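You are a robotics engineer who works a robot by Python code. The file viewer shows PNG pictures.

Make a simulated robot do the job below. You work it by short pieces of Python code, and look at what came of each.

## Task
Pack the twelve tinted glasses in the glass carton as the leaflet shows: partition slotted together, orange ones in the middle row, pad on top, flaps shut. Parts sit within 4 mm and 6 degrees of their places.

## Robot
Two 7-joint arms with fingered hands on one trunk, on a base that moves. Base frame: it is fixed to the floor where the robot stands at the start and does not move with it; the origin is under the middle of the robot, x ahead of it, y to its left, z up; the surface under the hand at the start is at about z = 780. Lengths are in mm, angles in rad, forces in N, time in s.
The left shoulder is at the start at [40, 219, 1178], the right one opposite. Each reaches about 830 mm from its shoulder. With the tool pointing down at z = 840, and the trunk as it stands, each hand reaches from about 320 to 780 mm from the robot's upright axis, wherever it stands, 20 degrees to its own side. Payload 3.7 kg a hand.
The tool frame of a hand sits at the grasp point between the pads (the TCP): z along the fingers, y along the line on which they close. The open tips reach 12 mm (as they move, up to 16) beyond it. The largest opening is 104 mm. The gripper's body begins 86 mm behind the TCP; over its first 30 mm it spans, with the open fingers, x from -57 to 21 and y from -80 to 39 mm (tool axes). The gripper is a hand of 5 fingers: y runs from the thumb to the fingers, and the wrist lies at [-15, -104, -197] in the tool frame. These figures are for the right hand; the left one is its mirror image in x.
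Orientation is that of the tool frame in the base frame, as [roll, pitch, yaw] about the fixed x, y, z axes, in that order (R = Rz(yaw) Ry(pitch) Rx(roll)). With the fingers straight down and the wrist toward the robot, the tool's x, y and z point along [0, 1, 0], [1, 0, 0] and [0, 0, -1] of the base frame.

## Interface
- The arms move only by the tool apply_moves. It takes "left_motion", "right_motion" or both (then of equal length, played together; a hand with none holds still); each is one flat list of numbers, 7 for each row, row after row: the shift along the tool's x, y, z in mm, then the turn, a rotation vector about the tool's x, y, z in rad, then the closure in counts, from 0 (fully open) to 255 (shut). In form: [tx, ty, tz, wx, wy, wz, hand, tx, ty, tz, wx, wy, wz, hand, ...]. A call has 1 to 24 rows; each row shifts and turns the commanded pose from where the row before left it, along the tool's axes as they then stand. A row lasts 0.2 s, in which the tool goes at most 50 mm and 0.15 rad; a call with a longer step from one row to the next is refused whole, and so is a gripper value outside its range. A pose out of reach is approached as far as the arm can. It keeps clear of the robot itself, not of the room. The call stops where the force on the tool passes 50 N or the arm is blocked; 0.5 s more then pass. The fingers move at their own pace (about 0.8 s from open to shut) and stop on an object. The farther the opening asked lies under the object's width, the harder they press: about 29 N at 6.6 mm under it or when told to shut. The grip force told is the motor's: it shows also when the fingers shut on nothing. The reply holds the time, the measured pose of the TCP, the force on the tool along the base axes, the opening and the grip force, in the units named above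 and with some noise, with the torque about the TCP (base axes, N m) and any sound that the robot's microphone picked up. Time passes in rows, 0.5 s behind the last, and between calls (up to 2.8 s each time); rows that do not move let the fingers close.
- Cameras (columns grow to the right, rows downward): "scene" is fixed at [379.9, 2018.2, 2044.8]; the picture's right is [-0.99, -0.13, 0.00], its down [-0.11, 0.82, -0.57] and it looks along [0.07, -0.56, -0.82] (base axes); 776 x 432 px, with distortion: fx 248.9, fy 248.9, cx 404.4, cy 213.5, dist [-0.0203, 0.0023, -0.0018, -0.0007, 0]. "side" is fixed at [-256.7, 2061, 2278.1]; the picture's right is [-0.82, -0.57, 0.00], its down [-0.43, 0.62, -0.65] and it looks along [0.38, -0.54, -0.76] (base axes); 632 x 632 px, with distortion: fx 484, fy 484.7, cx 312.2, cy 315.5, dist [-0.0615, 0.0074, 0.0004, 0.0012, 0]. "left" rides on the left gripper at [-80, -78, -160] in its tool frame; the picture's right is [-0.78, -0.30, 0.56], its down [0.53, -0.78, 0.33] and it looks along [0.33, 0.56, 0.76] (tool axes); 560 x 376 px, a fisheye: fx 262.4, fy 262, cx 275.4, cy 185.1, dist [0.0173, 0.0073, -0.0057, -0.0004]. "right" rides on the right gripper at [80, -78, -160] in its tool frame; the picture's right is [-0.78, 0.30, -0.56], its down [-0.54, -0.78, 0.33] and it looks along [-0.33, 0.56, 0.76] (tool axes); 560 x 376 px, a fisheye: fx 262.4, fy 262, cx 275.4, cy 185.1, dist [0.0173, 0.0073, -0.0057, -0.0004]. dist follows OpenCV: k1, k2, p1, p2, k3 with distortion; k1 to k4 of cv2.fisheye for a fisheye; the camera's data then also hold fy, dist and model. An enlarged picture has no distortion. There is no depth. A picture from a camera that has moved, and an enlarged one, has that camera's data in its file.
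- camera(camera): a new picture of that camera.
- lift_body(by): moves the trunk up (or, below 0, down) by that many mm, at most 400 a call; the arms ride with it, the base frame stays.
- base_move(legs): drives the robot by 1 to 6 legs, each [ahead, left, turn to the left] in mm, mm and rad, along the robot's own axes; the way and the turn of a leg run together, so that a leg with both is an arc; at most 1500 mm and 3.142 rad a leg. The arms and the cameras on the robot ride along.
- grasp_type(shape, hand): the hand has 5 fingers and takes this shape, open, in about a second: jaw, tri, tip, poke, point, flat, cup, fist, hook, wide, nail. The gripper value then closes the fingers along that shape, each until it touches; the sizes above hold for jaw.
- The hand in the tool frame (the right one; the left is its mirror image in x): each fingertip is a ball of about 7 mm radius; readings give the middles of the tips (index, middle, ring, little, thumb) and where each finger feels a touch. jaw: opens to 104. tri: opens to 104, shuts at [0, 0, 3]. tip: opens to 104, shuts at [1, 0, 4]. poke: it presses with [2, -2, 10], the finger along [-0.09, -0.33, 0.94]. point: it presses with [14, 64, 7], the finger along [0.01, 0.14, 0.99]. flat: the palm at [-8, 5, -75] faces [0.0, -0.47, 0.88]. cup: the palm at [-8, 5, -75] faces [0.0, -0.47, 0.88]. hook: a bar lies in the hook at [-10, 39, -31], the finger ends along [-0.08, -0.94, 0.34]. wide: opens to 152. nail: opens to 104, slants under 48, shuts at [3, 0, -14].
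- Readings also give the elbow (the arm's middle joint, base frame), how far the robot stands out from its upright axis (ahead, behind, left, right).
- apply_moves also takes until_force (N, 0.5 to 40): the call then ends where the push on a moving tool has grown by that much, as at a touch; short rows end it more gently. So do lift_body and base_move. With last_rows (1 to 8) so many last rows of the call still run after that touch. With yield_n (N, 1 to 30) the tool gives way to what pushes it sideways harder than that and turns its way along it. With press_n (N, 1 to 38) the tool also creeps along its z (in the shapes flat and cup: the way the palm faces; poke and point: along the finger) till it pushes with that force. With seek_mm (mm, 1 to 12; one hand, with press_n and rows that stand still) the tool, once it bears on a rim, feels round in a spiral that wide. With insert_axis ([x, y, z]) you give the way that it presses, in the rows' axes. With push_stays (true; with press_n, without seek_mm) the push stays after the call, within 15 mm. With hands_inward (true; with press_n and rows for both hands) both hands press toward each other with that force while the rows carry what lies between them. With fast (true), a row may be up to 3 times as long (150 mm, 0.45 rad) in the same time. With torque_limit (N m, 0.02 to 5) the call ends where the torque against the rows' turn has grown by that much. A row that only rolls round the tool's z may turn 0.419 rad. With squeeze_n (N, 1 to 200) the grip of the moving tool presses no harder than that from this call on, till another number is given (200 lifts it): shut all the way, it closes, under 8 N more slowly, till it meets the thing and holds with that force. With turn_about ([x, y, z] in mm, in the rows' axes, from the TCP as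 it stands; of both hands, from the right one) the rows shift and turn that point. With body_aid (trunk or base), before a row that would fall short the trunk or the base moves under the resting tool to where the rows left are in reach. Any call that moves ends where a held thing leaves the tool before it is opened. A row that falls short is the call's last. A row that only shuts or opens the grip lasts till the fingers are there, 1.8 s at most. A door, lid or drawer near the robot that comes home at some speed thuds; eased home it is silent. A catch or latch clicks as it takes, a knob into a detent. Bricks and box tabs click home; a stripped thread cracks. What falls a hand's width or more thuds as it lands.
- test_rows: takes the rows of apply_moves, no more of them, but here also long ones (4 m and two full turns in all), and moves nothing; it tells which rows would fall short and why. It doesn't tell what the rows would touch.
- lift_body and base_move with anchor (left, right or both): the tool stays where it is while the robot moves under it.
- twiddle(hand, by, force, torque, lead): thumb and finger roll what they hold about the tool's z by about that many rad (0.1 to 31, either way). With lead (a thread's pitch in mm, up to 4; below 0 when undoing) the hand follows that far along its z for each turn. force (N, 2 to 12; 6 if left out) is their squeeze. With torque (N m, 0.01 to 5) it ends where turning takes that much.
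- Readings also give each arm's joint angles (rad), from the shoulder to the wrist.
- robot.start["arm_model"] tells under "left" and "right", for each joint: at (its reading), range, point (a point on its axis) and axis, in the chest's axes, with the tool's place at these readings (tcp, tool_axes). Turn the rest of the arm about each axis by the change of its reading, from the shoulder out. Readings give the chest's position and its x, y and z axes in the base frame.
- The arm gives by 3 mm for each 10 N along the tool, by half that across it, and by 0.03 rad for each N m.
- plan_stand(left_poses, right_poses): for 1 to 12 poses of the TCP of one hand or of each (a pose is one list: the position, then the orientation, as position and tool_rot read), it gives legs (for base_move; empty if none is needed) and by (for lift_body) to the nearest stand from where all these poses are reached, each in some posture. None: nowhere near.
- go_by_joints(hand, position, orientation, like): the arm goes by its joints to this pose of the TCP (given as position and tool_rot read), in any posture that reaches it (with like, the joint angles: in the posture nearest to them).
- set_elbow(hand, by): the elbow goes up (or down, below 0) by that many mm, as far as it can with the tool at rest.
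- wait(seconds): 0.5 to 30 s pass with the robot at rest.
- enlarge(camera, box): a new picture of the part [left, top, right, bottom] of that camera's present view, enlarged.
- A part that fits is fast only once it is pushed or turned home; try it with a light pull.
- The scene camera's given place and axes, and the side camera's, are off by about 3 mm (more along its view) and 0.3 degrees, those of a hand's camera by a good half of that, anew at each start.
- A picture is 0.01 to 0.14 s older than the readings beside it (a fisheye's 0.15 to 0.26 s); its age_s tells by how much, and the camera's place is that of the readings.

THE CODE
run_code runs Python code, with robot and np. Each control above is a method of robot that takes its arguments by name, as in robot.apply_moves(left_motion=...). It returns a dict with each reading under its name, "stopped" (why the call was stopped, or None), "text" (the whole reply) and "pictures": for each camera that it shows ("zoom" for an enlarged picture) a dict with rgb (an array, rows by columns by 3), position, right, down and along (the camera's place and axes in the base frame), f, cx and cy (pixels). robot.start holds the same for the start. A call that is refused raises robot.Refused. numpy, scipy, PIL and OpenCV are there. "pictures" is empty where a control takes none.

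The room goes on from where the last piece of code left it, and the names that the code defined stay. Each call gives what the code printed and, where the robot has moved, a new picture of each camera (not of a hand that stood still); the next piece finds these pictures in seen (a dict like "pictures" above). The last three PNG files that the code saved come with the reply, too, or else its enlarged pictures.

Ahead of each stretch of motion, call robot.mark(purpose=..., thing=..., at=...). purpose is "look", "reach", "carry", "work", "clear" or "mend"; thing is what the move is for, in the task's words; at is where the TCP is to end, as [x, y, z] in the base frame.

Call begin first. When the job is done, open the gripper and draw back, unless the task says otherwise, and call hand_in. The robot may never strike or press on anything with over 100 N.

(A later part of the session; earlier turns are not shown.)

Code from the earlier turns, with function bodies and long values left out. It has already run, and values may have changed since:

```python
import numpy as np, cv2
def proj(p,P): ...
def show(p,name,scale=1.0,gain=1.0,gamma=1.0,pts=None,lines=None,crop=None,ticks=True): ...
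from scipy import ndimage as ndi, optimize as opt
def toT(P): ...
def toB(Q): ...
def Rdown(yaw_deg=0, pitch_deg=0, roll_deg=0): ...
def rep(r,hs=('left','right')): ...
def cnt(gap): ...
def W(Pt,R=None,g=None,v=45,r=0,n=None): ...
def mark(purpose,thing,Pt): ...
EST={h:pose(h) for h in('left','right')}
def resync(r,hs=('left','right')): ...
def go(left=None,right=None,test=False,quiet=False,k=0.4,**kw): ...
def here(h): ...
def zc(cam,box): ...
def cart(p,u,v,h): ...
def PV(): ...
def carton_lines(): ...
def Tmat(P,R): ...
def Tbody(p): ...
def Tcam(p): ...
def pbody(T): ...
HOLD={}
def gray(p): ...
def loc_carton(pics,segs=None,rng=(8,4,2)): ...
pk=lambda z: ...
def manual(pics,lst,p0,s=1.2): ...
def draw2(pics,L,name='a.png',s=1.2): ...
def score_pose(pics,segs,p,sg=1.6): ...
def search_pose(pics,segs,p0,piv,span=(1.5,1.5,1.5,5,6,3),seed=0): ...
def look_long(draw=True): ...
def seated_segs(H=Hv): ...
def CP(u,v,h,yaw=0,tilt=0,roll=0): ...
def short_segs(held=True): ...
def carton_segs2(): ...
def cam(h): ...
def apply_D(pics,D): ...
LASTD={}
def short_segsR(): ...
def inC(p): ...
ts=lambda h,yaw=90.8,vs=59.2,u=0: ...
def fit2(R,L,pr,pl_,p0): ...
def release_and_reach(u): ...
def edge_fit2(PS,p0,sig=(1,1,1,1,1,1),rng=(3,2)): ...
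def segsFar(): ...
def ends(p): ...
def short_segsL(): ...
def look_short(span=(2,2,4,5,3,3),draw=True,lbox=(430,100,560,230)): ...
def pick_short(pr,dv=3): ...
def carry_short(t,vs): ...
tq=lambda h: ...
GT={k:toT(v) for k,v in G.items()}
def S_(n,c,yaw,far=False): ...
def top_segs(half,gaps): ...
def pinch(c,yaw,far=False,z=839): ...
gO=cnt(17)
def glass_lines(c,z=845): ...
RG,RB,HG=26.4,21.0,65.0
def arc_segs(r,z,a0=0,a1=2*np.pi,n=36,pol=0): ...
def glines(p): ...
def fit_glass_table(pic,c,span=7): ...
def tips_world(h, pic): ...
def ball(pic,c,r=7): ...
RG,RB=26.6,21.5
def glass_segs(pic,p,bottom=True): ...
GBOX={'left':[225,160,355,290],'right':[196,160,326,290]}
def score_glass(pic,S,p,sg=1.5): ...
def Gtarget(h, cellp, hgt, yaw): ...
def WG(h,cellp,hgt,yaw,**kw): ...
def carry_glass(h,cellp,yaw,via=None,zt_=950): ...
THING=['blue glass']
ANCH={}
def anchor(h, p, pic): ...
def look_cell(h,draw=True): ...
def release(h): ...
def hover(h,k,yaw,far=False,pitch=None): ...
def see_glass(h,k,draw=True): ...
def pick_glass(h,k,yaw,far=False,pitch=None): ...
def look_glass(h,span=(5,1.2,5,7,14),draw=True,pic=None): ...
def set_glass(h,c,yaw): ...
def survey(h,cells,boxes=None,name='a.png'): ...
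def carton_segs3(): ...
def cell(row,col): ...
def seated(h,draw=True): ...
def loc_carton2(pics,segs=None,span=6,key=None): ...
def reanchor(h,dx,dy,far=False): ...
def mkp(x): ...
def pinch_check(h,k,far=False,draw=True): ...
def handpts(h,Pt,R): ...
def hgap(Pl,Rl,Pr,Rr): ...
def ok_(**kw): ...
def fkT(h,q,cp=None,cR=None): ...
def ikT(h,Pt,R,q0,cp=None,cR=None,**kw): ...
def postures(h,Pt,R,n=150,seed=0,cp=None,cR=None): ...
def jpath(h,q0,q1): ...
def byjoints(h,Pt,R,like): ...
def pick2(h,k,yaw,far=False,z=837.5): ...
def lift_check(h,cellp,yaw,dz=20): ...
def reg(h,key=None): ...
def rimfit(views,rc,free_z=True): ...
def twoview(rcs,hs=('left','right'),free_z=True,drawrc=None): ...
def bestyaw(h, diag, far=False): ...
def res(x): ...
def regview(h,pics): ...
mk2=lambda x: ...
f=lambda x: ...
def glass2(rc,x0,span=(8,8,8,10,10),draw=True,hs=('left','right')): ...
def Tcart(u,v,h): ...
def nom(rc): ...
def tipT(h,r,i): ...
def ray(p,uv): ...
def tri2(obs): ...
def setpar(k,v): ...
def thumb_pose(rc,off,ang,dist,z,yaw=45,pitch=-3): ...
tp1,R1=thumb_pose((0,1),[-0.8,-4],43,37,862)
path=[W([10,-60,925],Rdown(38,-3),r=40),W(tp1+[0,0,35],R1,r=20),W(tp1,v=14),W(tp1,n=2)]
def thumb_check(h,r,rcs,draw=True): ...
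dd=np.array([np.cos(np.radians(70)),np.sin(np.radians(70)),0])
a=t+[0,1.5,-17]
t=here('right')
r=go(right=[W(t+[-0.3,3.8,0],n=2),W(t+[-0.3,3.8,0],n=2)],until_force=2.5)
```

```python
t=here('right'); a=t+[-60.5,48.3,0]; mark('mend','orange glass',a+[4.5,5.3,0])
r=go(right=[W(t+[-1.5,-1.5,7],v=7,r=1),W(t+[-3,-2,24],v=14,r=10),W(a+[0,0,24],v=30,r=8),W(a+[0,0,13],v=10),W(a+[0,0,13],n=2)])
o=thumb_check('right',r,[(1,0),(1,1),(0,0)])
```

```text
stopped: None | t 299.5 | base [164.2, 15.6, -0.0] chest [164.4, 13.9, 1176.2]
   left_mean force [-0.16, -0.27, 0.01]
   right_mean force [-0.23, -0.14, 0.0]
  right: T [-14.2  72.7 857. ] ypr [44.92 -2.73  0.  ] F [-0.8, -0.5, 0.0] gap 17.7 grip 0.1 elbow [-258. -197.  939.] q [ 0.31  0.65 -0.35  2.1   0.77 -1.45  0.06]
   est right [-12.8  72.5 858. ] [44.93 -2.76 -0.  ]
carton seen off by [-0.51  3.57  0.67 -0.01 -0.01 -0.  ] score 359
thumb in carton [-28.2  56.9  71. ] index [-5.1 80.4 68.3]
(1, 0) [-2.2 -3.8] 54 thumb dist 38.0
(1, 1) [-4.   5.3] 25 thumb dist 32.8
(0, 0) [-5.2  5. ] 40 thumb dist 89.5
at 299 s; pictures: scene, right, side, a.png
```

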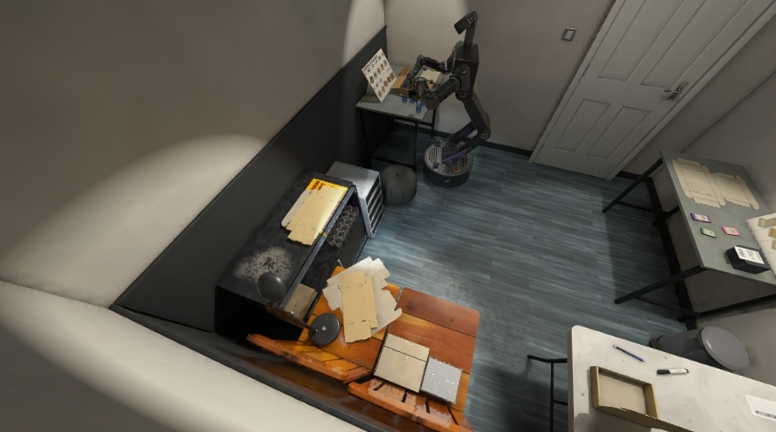

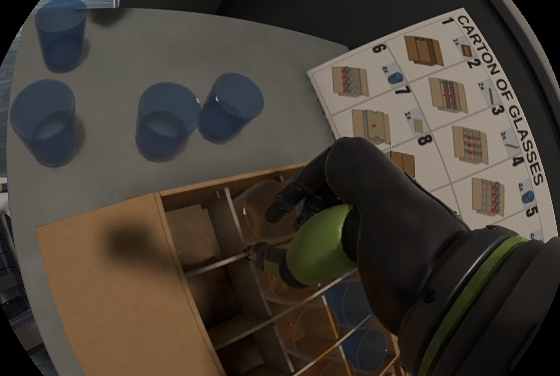

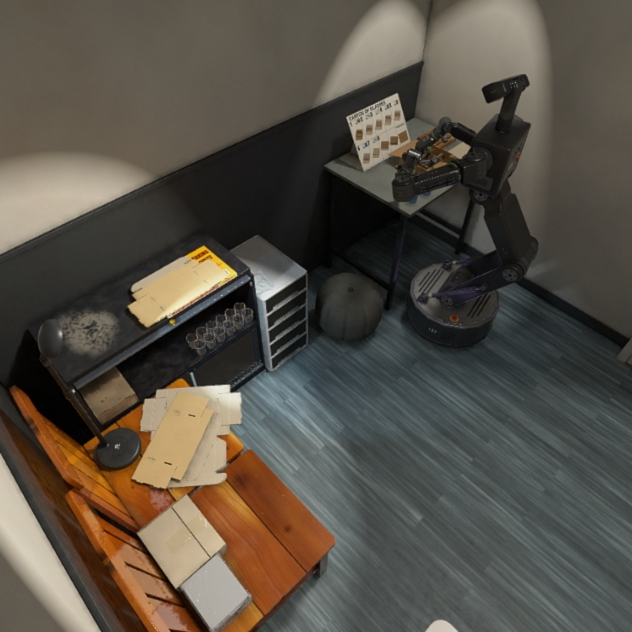

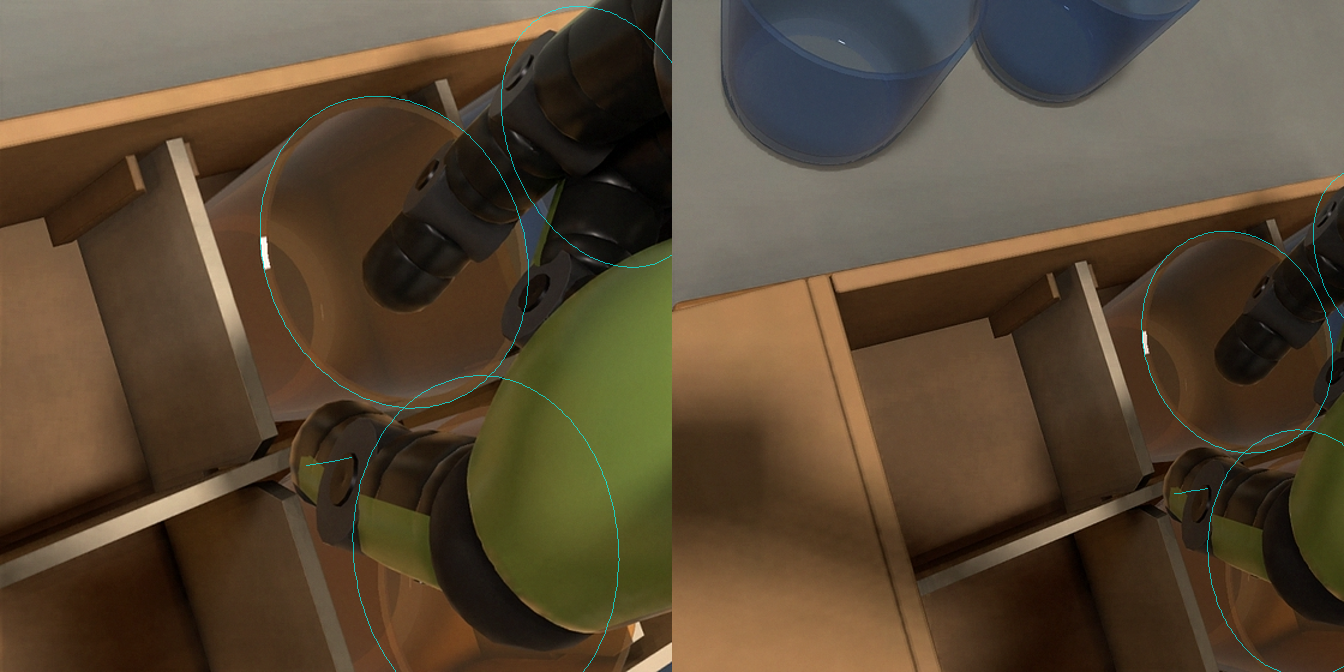

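```python
t=here('right'); dd=np.array([np.cos(np.radians(58)),np.sin(np.radians(58)),0]); a=t+[0,0,-10.5]
r=go(right=[W(a,v=4),W(a+dd*7.6,v=2.3),W(a+dd*7.6,n=2)],until_force=2.5)
o=thumb_check('right',r,[(1,0)])
```

```text
stopped: None | t 301.4 | base [164.2, 15.6, -0.0] chest [164.4, 13.9, 1176.2]
   left_mean force [-0.04, -0.22, -0.23]
   right_mean force [-0.33, -0.07, 0.07]
  right: T [ -8.8  79.6 847.8] ypr [44.92 -2.73  0.  ] F [0.1, -0.5, 0.1] gap 17.7 grip 0.1 elbow [-256. -193.  933.] q [ 0.31  0.63 -0.37  2.07  0.75 -1.43  0.05]
   est right [ -8.8  79.2 847.6] [44.93 -2.75 -0.  ]
carton seen off by [-1.01  4.04  0.49 -0.2  -0.01  0.  ] score 273
thumb in carton [-23.9  63.   60.8] index [-0.8 86.6 58.1]
(1, 0) [-0.1 -1.9] 50 thumb dist 33.4
at 301 s; pictures: scene, right, side, a.png
```

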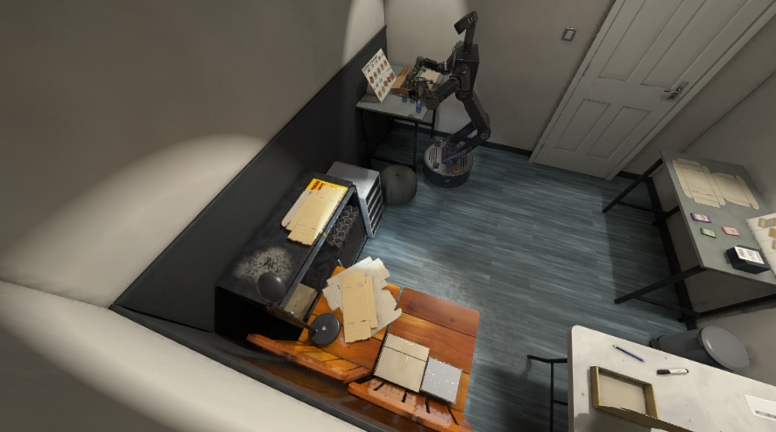

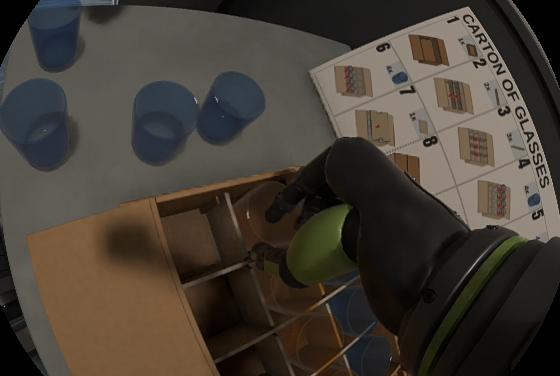

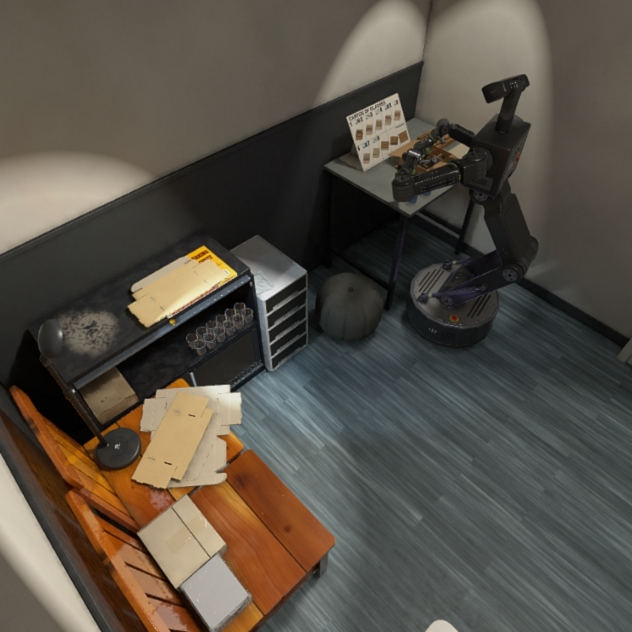

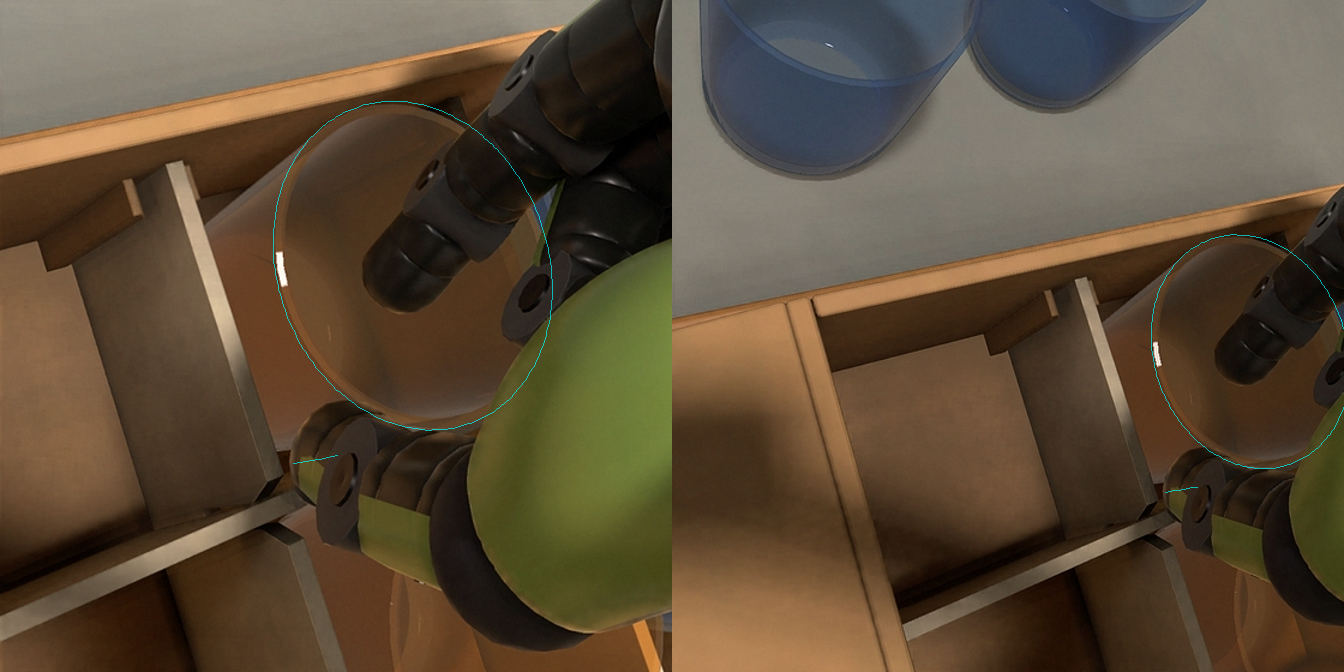

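```python
THING[0]='blue glass'
t=here('right'); path=[W(t+[-1.5,-1.5,7],v=7,r=1),W(t+[-3,-2,30],v=16,r=5),W(t+[-8,15,55],v=25,r=20)]+hover('right','b3',45,True)
if ok_(right=path):
    mark('reach',THING[0],pinch(GT['b3'],45,True)); r=go(right=path)
    print(see_glass('right','b3'))
```

```text
11 rows; every row is in reach
right fingertips at the last pose, as now bent (base frame): [[605.0, -32.0, 861.0], [596.0, -49.0, 913.0], [603.0, -64.0, 922.0], [608.0, -74.0, 927.0], [578.0, -51.0, 864.0]]
stopped: None | t 303.7 | base [164.2, 15.6, -0.0] chest [166.8, 14.3, 1174.6]
   left_mean force [0.03, -0.1, 0.32]
   right_mean force [0.22, -0.03, -0.17]
  right: T [-41.8 204.8 866.3] ypr [45.14 -3.36 -0.11] F [0.2, 0.0, -0.5] gap 17.7 grip 0.1 elbow [-211.  -97.  916.] q [ 0.51  0.35 -0.67  2.06  0.5  -1.61  0.3 ]
   est right [-41.7 205.4 866.1] [45.06 -3.14 -0.05]
n per pic [197] inl 110
b3 seen [-59.  186.6 778.7] was [-59.3 188.2] use [-59.8 185.3]
True
at 304 s; pictures: scene, right, side, b.png
```

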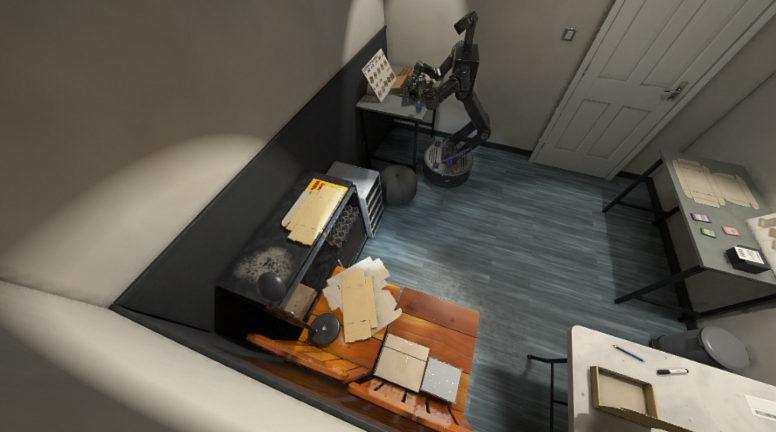

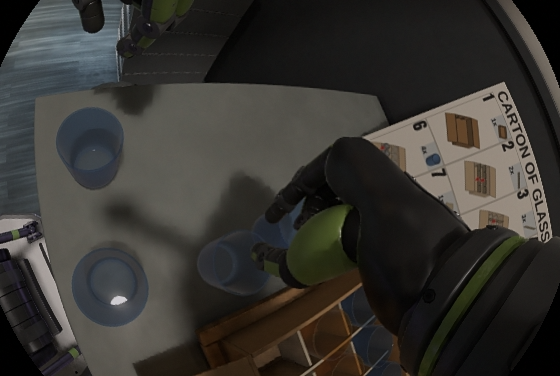

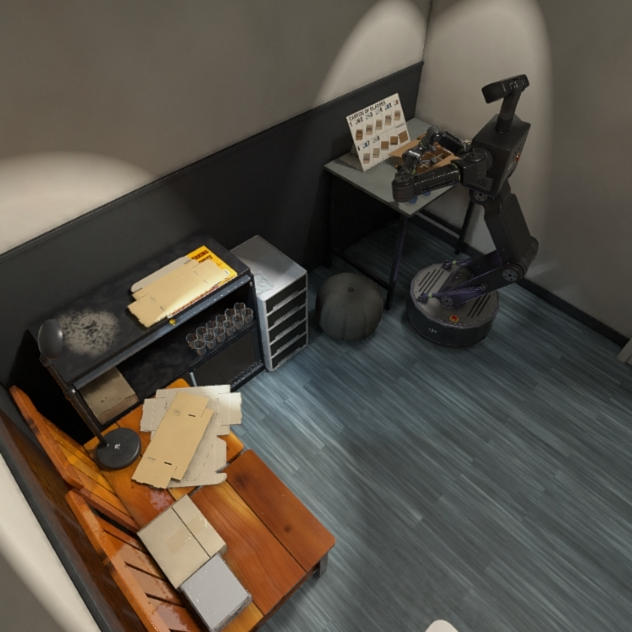

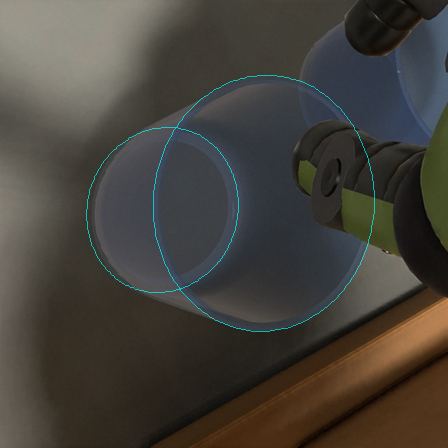

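```python
r=robot.set_elbow(hand='right',by=80); resync(r); rep(r,('right',))
print(see_glass('right','b3',draw=False))
GBOXN=dict(GBOX); GBOXF={'left':[255,185,385,315],'right':[166,185,296,315]}
GBOX.update(GBOXF)
ok=pick2('right','b3',45,far=True,z=838); print(ok)
def lateral(h):
    q=(np.linalg.inv(ANCH[h][2])@np.array([1.0 if h=='right' else -1.3,0,2.5,1]))[:3]; print('pinch point in glass',q.round(1)); return q
lateral('right')
```

```text
stopped: None | t 304.8 | base [164.2, 15.6, -0.0] chest [164.2, 14.9, 1176.4]
  right: T [-41.4 205.2 866.1] ypr [45.14 -3.47 -0.17] F [0.8, -0.3, 0.3] gap 17.7 grip 0.1 elbow [-154. -150.  995.] q [ 0.81  0.59 -1.06  2.06  0.68 -1.39  0.62]
n per pic [203] inl 117
b3 seen [-58.4 187.  779.7] was [-59.8 185.3] use [-59.2 185.8]
True
touch [[1.9, 0.9, 3.3], None, None, None, [0.5, -2.1, 2.5]] gap 3.3 grip 10.3 tips [1.6, 5.6, 2.9] [0.6, -8.4, 2.0]
at pinch [ 2.5 -2.9] 109
True
pinch point in glass [-5.2 25.3 55.3]
at 309 s; pictures: scene, right, side, a.png
```

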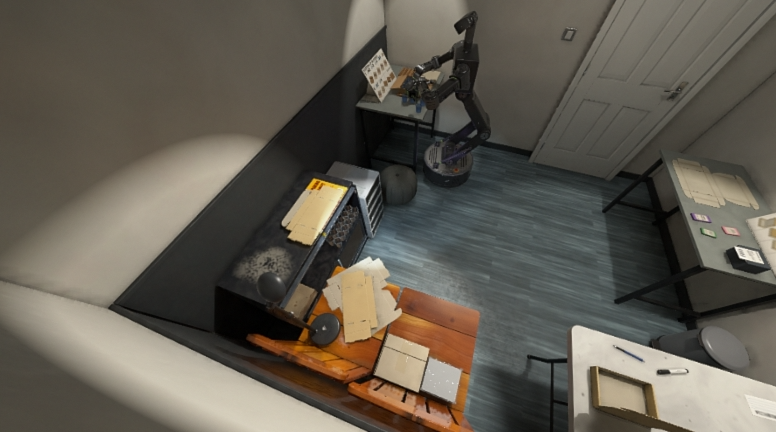

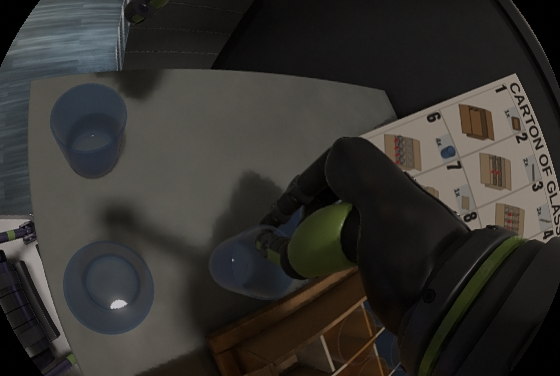

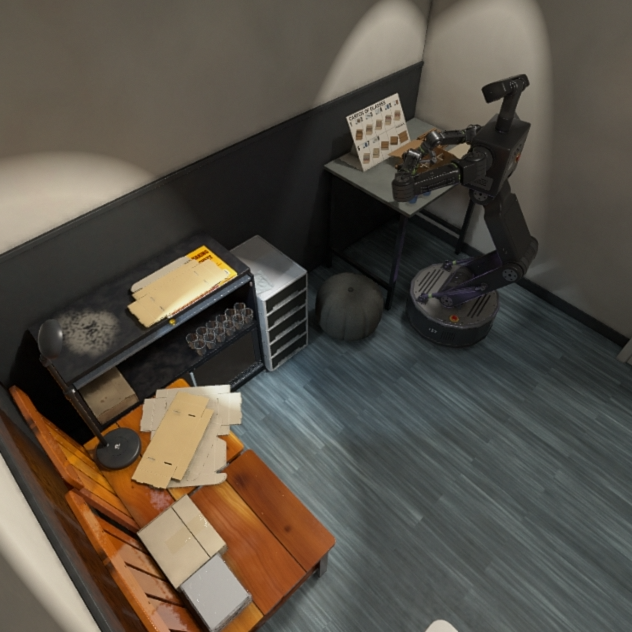

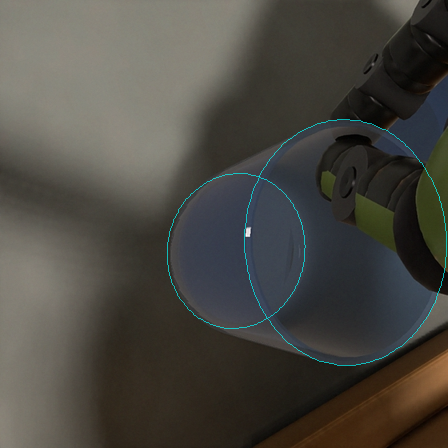

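```python
GBOXF={'left':[236,182,376,322],'right':[175,182,315,322]}; GBOX.update(GBOXF)
def repinch(h,k,yaw,far,q):
    gx=np.array([np.sin(np.radians(yaw)),-np.cos(np.radians(yaw)),0]); t=here(h); tp=t-gx*q[0]*0.9
    GT[k][:2]=pbody(Tmat(*EST[h])@ANCH[h][2])[:2]; mark('mend',THING[0],tp)
    r=go(**{h:[W(t,g=cnt(12),n=2),W(tp,n=2),W(tp,g=255,n=2),W(tp,n=2)]},squeeze_n=10,quiet=True)
    print('touch',r.get(h+'_touch'),'gap',r[h+'_finger_gap'],'tips',r[h+'_fingertips'][0],r[h+'_fingertips'][4]); pinch_check(h,k,far); return lateral(h)
q=repinch('right','b3',45,True,lateral('right'))
```

```text
pinch point in glass [-5.2 25.3 55.3]
touch [[1.8, 1.7, 4.1], None, None, None, [0.2, -2.4, 2.7]] gap 0.0 tips [3.4, 5.4, 4.1] [0.2, -7.1, 2.9]
at pinch [ 1.4 -0.4] 106
pinch point in glass [-2.  24.7 54.9]
at 313 s; pictures: scene, right, side, a.png
```

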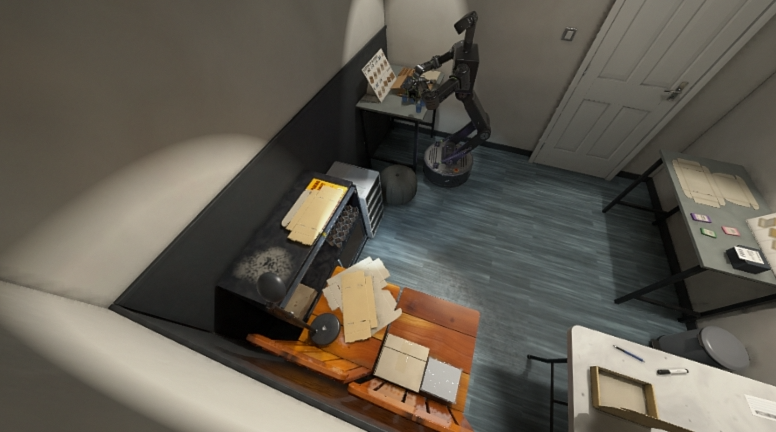

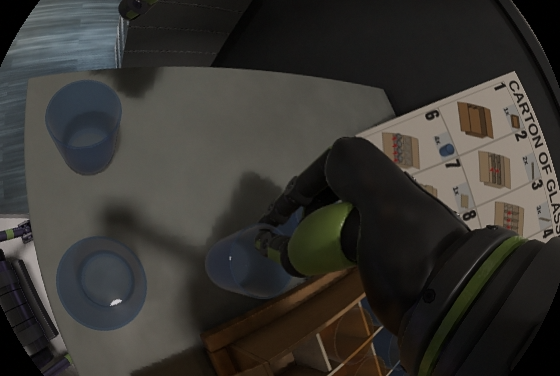

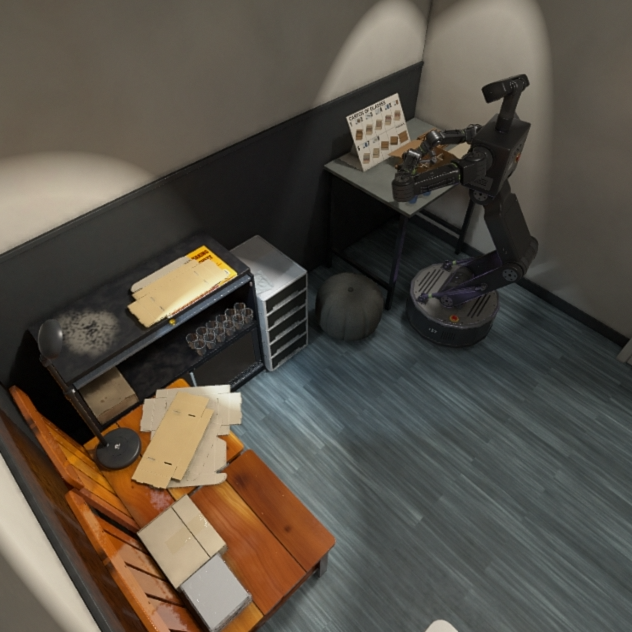

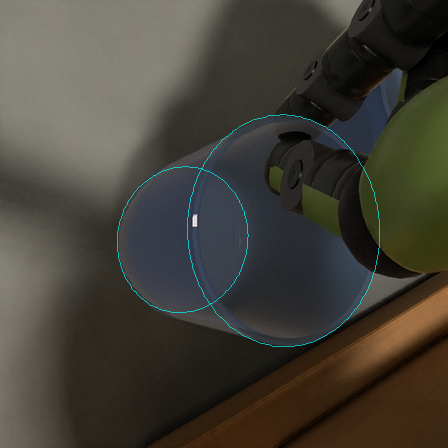

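```python
lift_check('right',cell(2,3),45)
print((np.linalg.inv(HOLD['right'])@np.array([1,0,2.5,1]))[:3].round(1), bestyaw('right',45,True))
```

```text
touch [[2.0, 1.1, 4.2], None, None, None, [2.5, -1.3, 3.7]] gap 0.0 tips [3.4, 5.4, 4.1] [0.3, -7.0, 3.7]
glass [-58.3 184.4 800.4] tilt 2.5 | since pick [-0.3 -0.3  0.6  2.3 -0.8] score 103
rim over TCP 7.7
[-0.6 24.3 54.7] 44.305476375864764
at 314 s; pictures: scene, right, side, a.png
```

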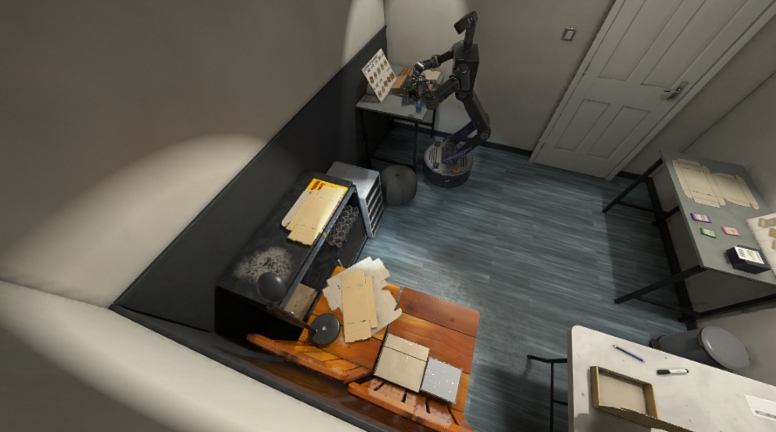

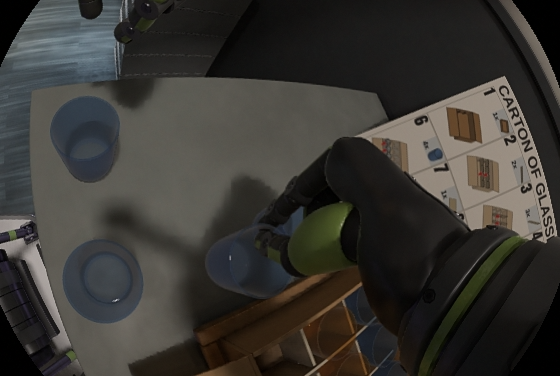

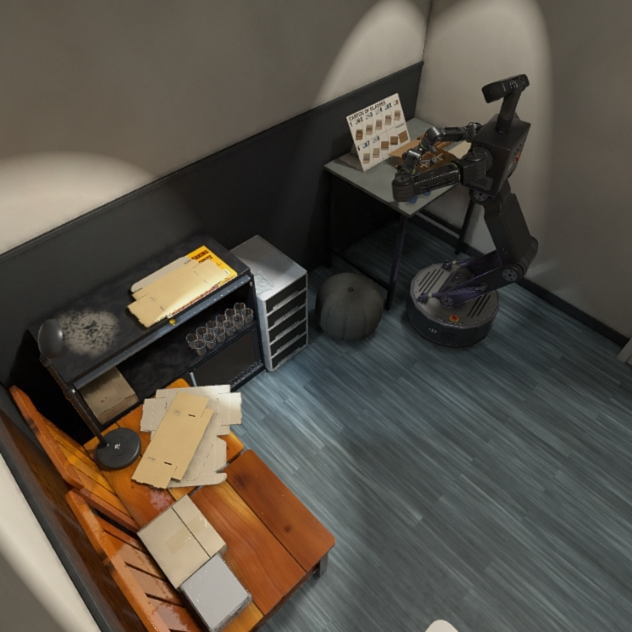

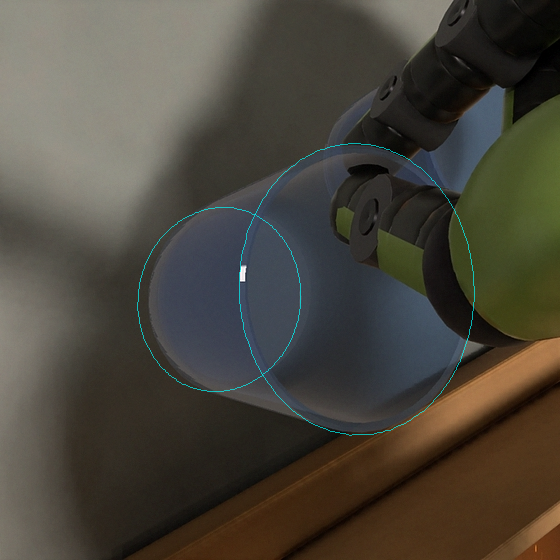

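```python
C23=Tcart(*nom((2,3)),0)
P,R=Gtarget('right',C23+[0,2,0],58,45); t=here('right')
path=[W([t[0],t[1],943],v=22,r=30),W([P[0],P[1],943],R,v=36,r=25),W(P,R,v=14),W(P,R,n=2)]
if ok_(right=path+[W(P-[0,0,60])]):
    r=go(right=path)
    def look_front(h,draw=True):
        boxes=[[250,120,420,290],[230,220,400,376]] if h=='left' else [[131,120,301,290],[151,220,321,376]]
        R=loc_carton2([zc(h,GBOX[h])]+[zc(h,b) for b in boxes],carton_segs3(),span=6,key=h)
        p,z=look_glass(h,span=(5,1.5,7,8,14),draw=False,pic=R[0])
        if draw: draw2(R[:2],glines(p)+carton_lines()[:1]+[toB(np.array([cart(PV(),*a),cart(PV(),*b)])) for a,b,_ in carton_segs3()[4:]],'a.png',s=1.3)
        T=np.linalg.inv(Tbody(CP(0,0,0)))@Tbody(p); print('in carton: base',T[:3,3].round(1),'rim',(T@np.array([0,0,HG,1]))[:3].round(1),'rim over TCP',round(HG-(np.linalg.inv(HOLD[h])@np.array([0,0,0,1.]))[2],1)); return p
    look_front('right'); print(nom((2,3)))
```

```text
19 rows; every row is in reach
right fingertips at the last pose, as now bent (base frame): [[544.0, -307.0, 835.0], [544.0, -317.0, 899.0], [551.0, -332.0, 906.0], [557.0, -342.0, 911.0], [535.0, -315.0, 837.0]]
stopped: None | t 317.9 | base [164.2, 15.6, -0.0] chest [165.7, 12.4, 1175.4]
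   left_mean force [-0.06, -0.27, -0.08]
   right_mean force [0.14, -0.25, -0.34]
   right_touch [[2.7, 1.2, 4.4], None, None, None, [1.6, -2.1, 2.8]]
  right: T [-37.1 -70.6 898.4] ypr [44.96 -1.98 -2.29] F [-0.1, 0.1, -0.3] gap 0.0 grip 10.1 elbow [-310. -341. 1177.] q [ 0.48  1.59 -0.77  2.19  1.32 -0.72  0.08]
   est right [-36.8 -70.2 898.9] [44.96 -2.01 -2.34]
carton seen off by [-1.22  4.23 -0.91 -0.12 -0.01 -0.02] score 418
glass [-52.9 -91.2 841.6] tilt 2.2 | since pick [-1.5  0.1  0.4  0.7  0.5] score 119
in carton: base [-57.5 -90.6  57.6] rim [-60.  -90.3 122.6] rim over TCP 8.3
[-58.7  -88.35]
at 318 s; pictures: scene, right, side, a.png
```

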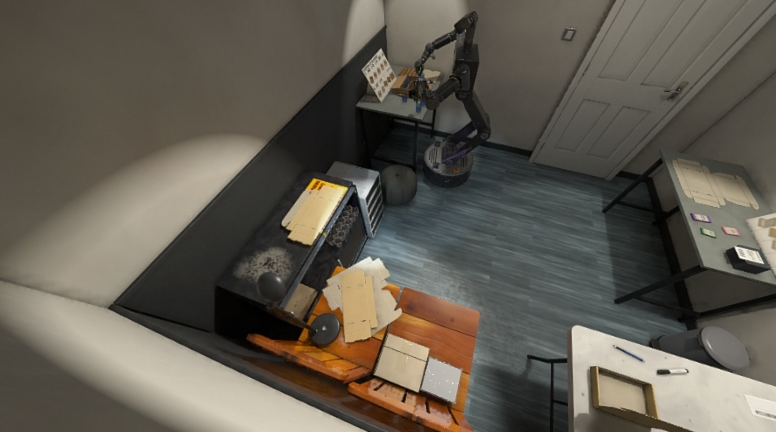

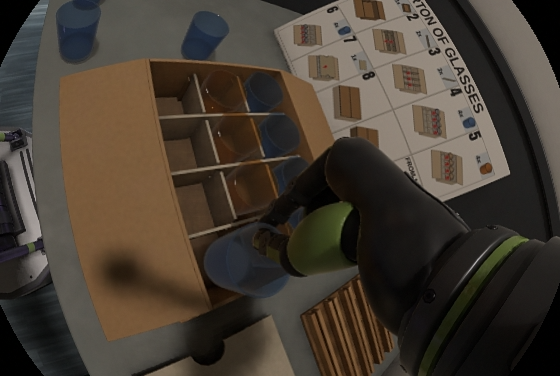

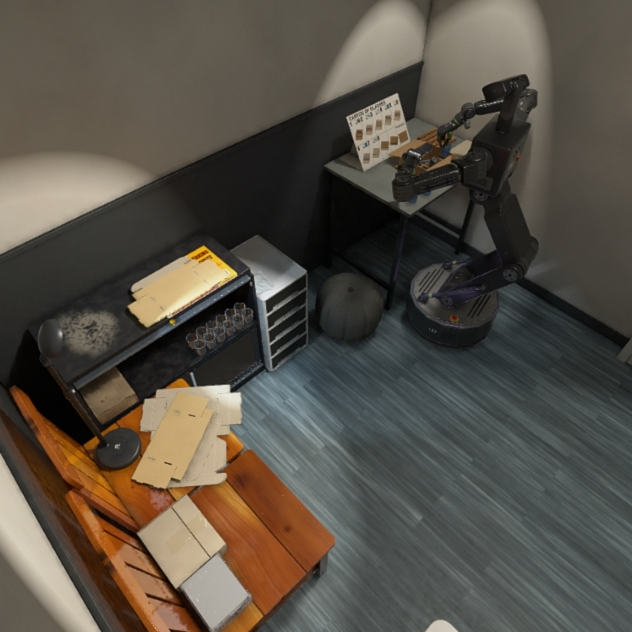

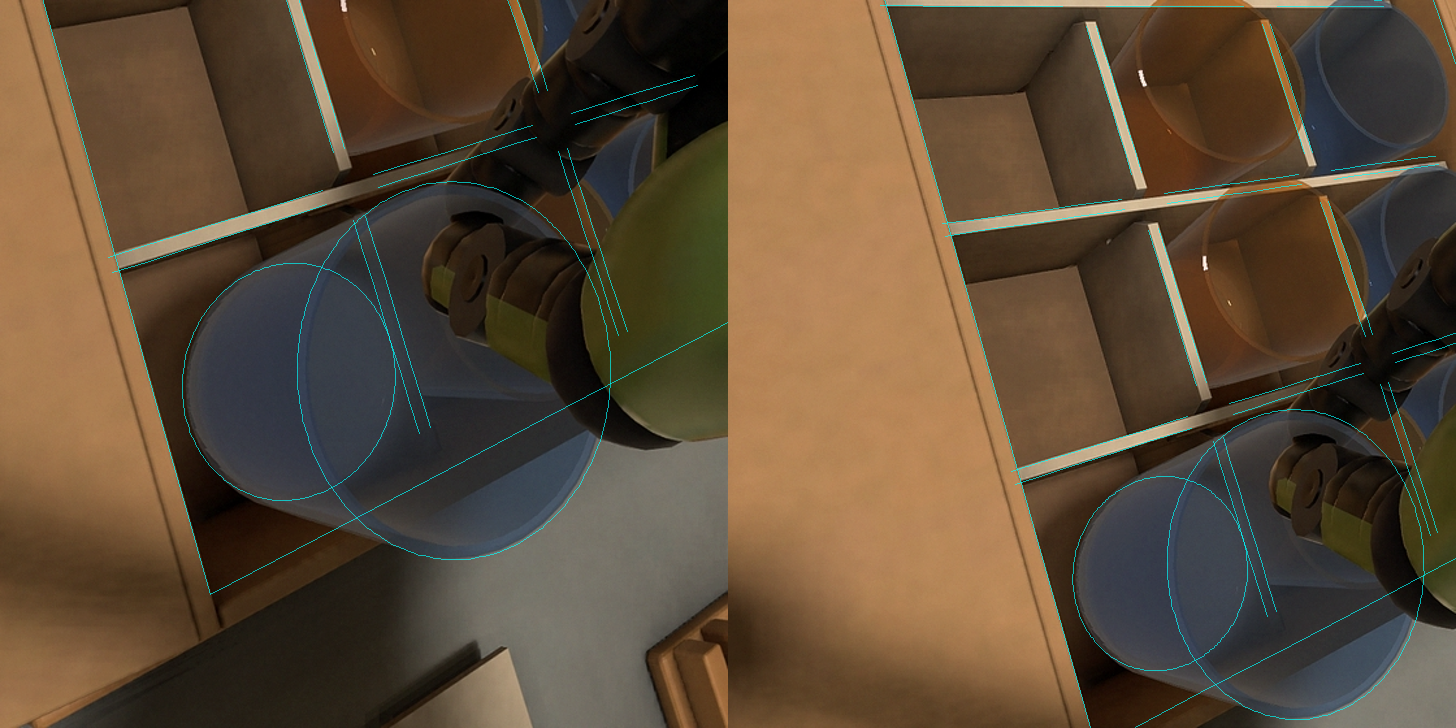

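```python
r=set_glass('right',C23+[0.5,0.3,0],45)
def seated2(h,rc):
    boxes=[[250,120,420,290],[230,220,400,376]] if h=='left' else [[131,120,301,290],[151,220,321,376]]
    R=loc_carton2([zc(h,GBOX[h])]+[zc(h,b) for b in boxes],carton_segs3(),span=6,key=h); z=R[0]
    T=Tcam(z)@HOLD[h+'c']; Tc=np.linalg.inv(Tbody(CP(0,0,0)))@T; print('as held: base',(Tc[:3,3]-[*nom(rc),0]).round(1))
    c=Tcart(*nom(rc),-0.8); p0=np.array([*c,0,0,0.]); S=arc_segs(RG,HG-.3)+arc_segs(RG-1.8,HG-.3)
    s=opt.differential_evolution(lambda x:-score_glass(z,S,p0+np.array([*x,0,0,0]),1.0),[(-6,6),(-6,6),(-2,8)],popsize=20,maxiter=40,seed=0,polish=False); print('rim seen',s.x.round(1),round(-s.fun))
    show(z,'a.png',1.3,gain=2.0,lines=glines(p0+np.array([*s.x,0,0,0]))[:1]+carton_lines()[:1]+[toB(np.array([cart(PV(),*a),cart(PV(),*b)])) for a,b,_ in carton_segs3()[4:]],ticks=False)
seated2('right',(2,3))
```

```text
stopped: stopped in row 16 (right hand): the force on the tool changed by as much as was asked; the commanded pose now lies on the row's line, as far along as the tool got | t 321.5 | base [164.2, 15.6, -0.0] chest [165.8, 12.2, 1175.4]
   right_touch [[4.0, 2.0, 4.6], None, None, None, [3.7, -1.7, 2.8]]
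  right: T [-35.6 -69.5 844.2] ypr [45.05 -3.36 -0.75] F [-1.2, -1.7, 0.3] gap 0.0 grip 10.6 elbow [-295. -332. 1138.] q [ 0.42  1.47 -0.82  2.09  1.23 -0.69  0.07]
   est right [-35.6 -69.5 844.2] [45.05 -3.36 -0.75]
carton seen off by [ 2.28  2.96 -3.95 -0.67 -0.   -0.  ] score 224
as held: base [-0.1 -0.1  7.1]
rim seen [-0.3 -0.   7.4] 55
at 321 s; pictures: scene, right, side, a.png
```

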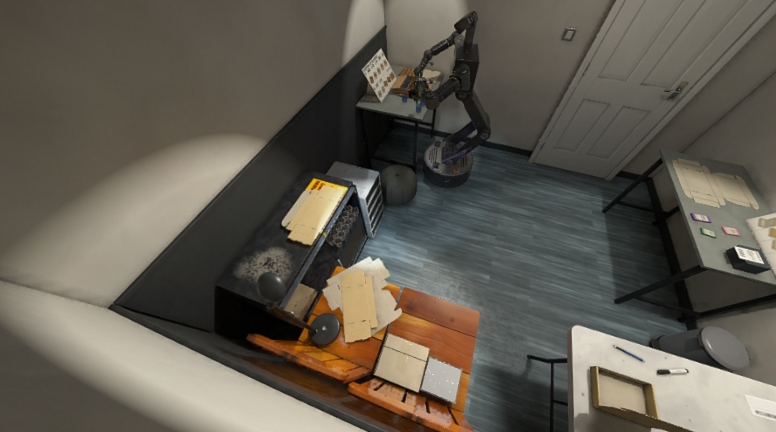

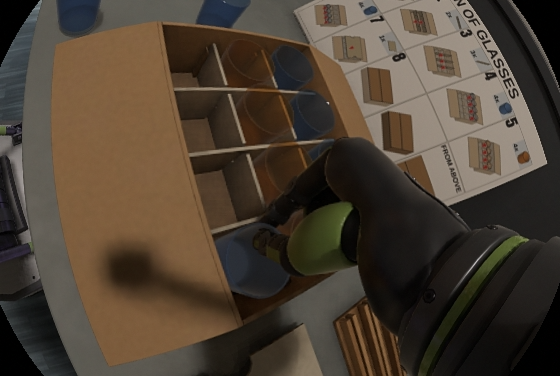

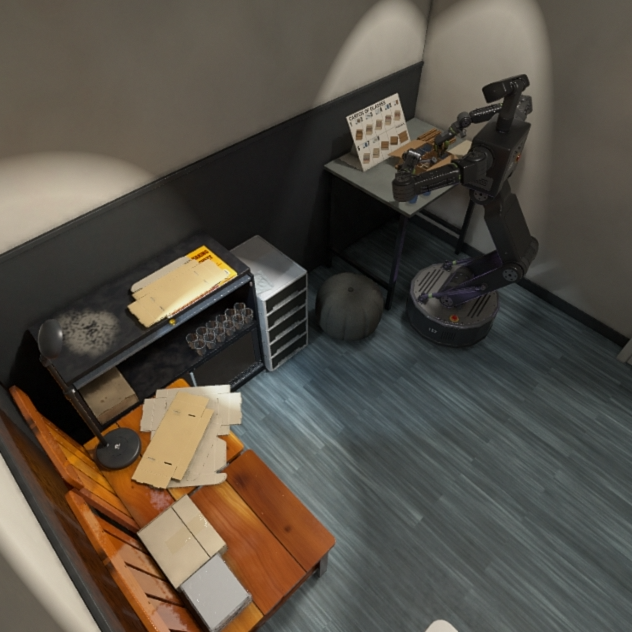

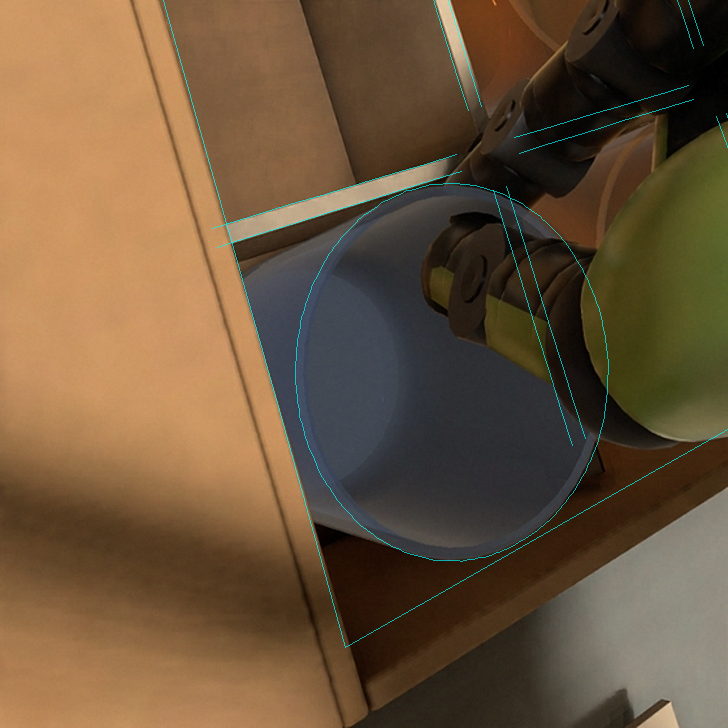

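```python
def release2(h):
    t=here(h); mark('clear',THING[0],t+[0,0,45])
    return [W(t+[0,0,0.5],g=cnt(9),n=2),W(t+[0,0,5],n=1),W(t+[0,0,30],g=cnt(13),v=13,r=1),W(t+[0,0,62],g=gO,v=25,r=25)]
w=release2('right')
RW=np.array([-40,-215,935.]); path=w+[W(RW,Rdown(15,0)),W(RW,n=2)]
qn=np.array(r['right_joint angles'])
print(ikT('right',RW,Rdown(15,0),qn)[0].round(2))
ok_(right=path)
for s in sorted([s for s in postures('right',RW,Rdown(15,0),n=120) if s[4]>0 and s[5]<0.3],key=lambda s:s[1]): print('  ',s.round(2),fkT('right',s)[2][3].round(0))
```

```text
[ 0.35  2.06 -0.91  2.09  1.57 -0.28  0.27]
13 rows; every row is in reach
right fingertips at the last pose, as now bent (base frame): [[515.0, -448.0, 931.0], [507.0, -460.0, 994.0], [507.0, -478.0, 1000.0], [506.0, -490.0, 1005.0], [503.0, -450.0, 932.0]]
   [ 0.16  0.45  0.83  2.09  0.75 -1.97 -0.43] [-300. -169.  904.]
   [-0.09  0.66  0.77  2.09  0.97 -1.73 -0.21] [-353. -234.  935.]
   [-0.25  0.79  0.76  2.09  1.07 -1.57 -0.12] [-379. -269.  967.]
   [-0.56  0.99  0.82  2.09  1.2  -1.3   0.01] [-407. -313. 1032.]
   [-1.    1.15  1.03  2.09  1.31 -1.03  0.11] [-417. -339. 1106.]
   [ 1.53  1.91 -1.7   2.09  1.39 -0.78  0.18] [-412. -347. 1179.]
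   [ 1.05  1.92 -1.36  2.09  1.45 -0.61  0.22] [-401. -344. 1226.]
   [ 2.06  1.97 -2.06  2.09  1.32 -0.99  0.12] [-418. -341. 1119.]
   [ 0.52  2.   -1.01  2.09  1.53 -0.38  0.26] [-377. -329. 1284.]
   [ 0.01  2.22 -0.79  2.09  2.51 -0.02 -0.55] [-323. -284. 1358.]
   [-0.    2.22 -0.79  2.09  2.84 -0.02 -0.87] [-322. -282. 1359.]
   [-0.01  2.23 -0.78  2.09  0.28  0.02  1.69] [-320. -281. 1361.]
   [-0.02  2.23 -0.78  2.09  0.55  0.02  1.42] [-319. -280. 1362.]
   [ 2.75  2.26 -2.37  2.09  1.14 -1.44 -0.05] [-395. -292.  996.]
   [-0.12  2.3  -0.77  2.09  1.43  0.11  0.6 ] [-302. -264. 1375.]
   [ 2.95  2.39 -2.38  2.09  1.04 -1.62 -0.14] [-371. -258.  955.]
at 321 s; pictures: scene, side
```

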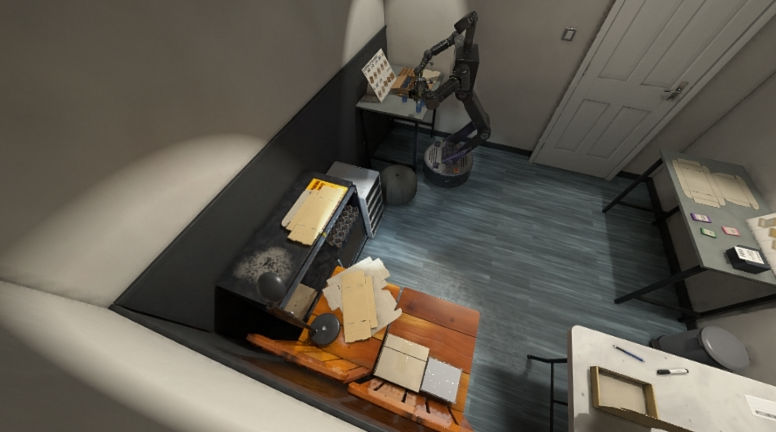

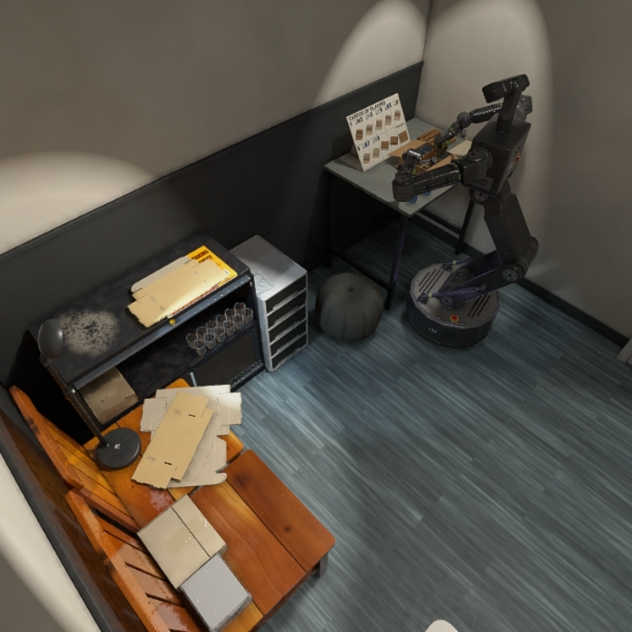

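```python
path=w+[W([-20,-200,935],Rdown(22,0)),W([-20,-200,935],n=2)]
if ok_(right=path):
    r=go(right=path)
    survey('right',[(0,0),(0,1),(0,2),(0,3),(1,0),(1,1),(1,2),(1,3),(2,3)])
```

```text
12 rows; every row is in reach
right fingertips at the last pose, as now bent (base frame): [[537.0, -437.0, 931.0], [531.0, -450.0, 994.0], [533.0, -467.0, 1000.0], [533.0, -479.0, 1005.0], [525.0, -440.0, 932.0]]
stopped: None | t 325.5 | base [164.2, 15.6, -0.0] chest [165.5, 12.1, 1175.4]
   left_mean force [-0.08, 0.11, 0.05]
   right_mean force [-0.13, -0.18, 0.21]
  right: T [ -16.8 -199.7  934.5] ypr [21.78 -0.15  0.17] F [-0.2, -0.9, -0.2] gap 14.3 grip 0.1 elbow [-360. -335. 1262.] q [ 0.5   1.91 -0.9   2.02  1.66 -0.47  0.05]
   est right [ -18.7 -199.9  934.8] [21.91 -0.06  0.07]
carton seen off by [ 0.84  2.21  0.29 -0.13 -0.01 -0.02] score 851
Lfar [29.3 -0.   0.1]; Lnear [-29.3   0.    0.1]; S59 [-0.  58.6 89.4]; S0 [ 0.   0.2 88.7]; S-58 [ -0.  -58.1  88.7]; 
(0, 0) [-3.5 -1.2] 66; (0, 1) [ 0.1 -0.7] 64; (0, 2) [ 0.8 -0.9] 65; (0, 3) [-1.1 -0.8] 64; (1, 0) [-1.9 -4.3] 61; (1, 1) [-0.3  1.1] 64; (1, 2) [-0.9  2.8] 62; (1, 3) [-0.5  0.7] 62; (2, 3) [1.7 4.7] 64;
at 326 s; pictures: scene, right, side, a.png
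```

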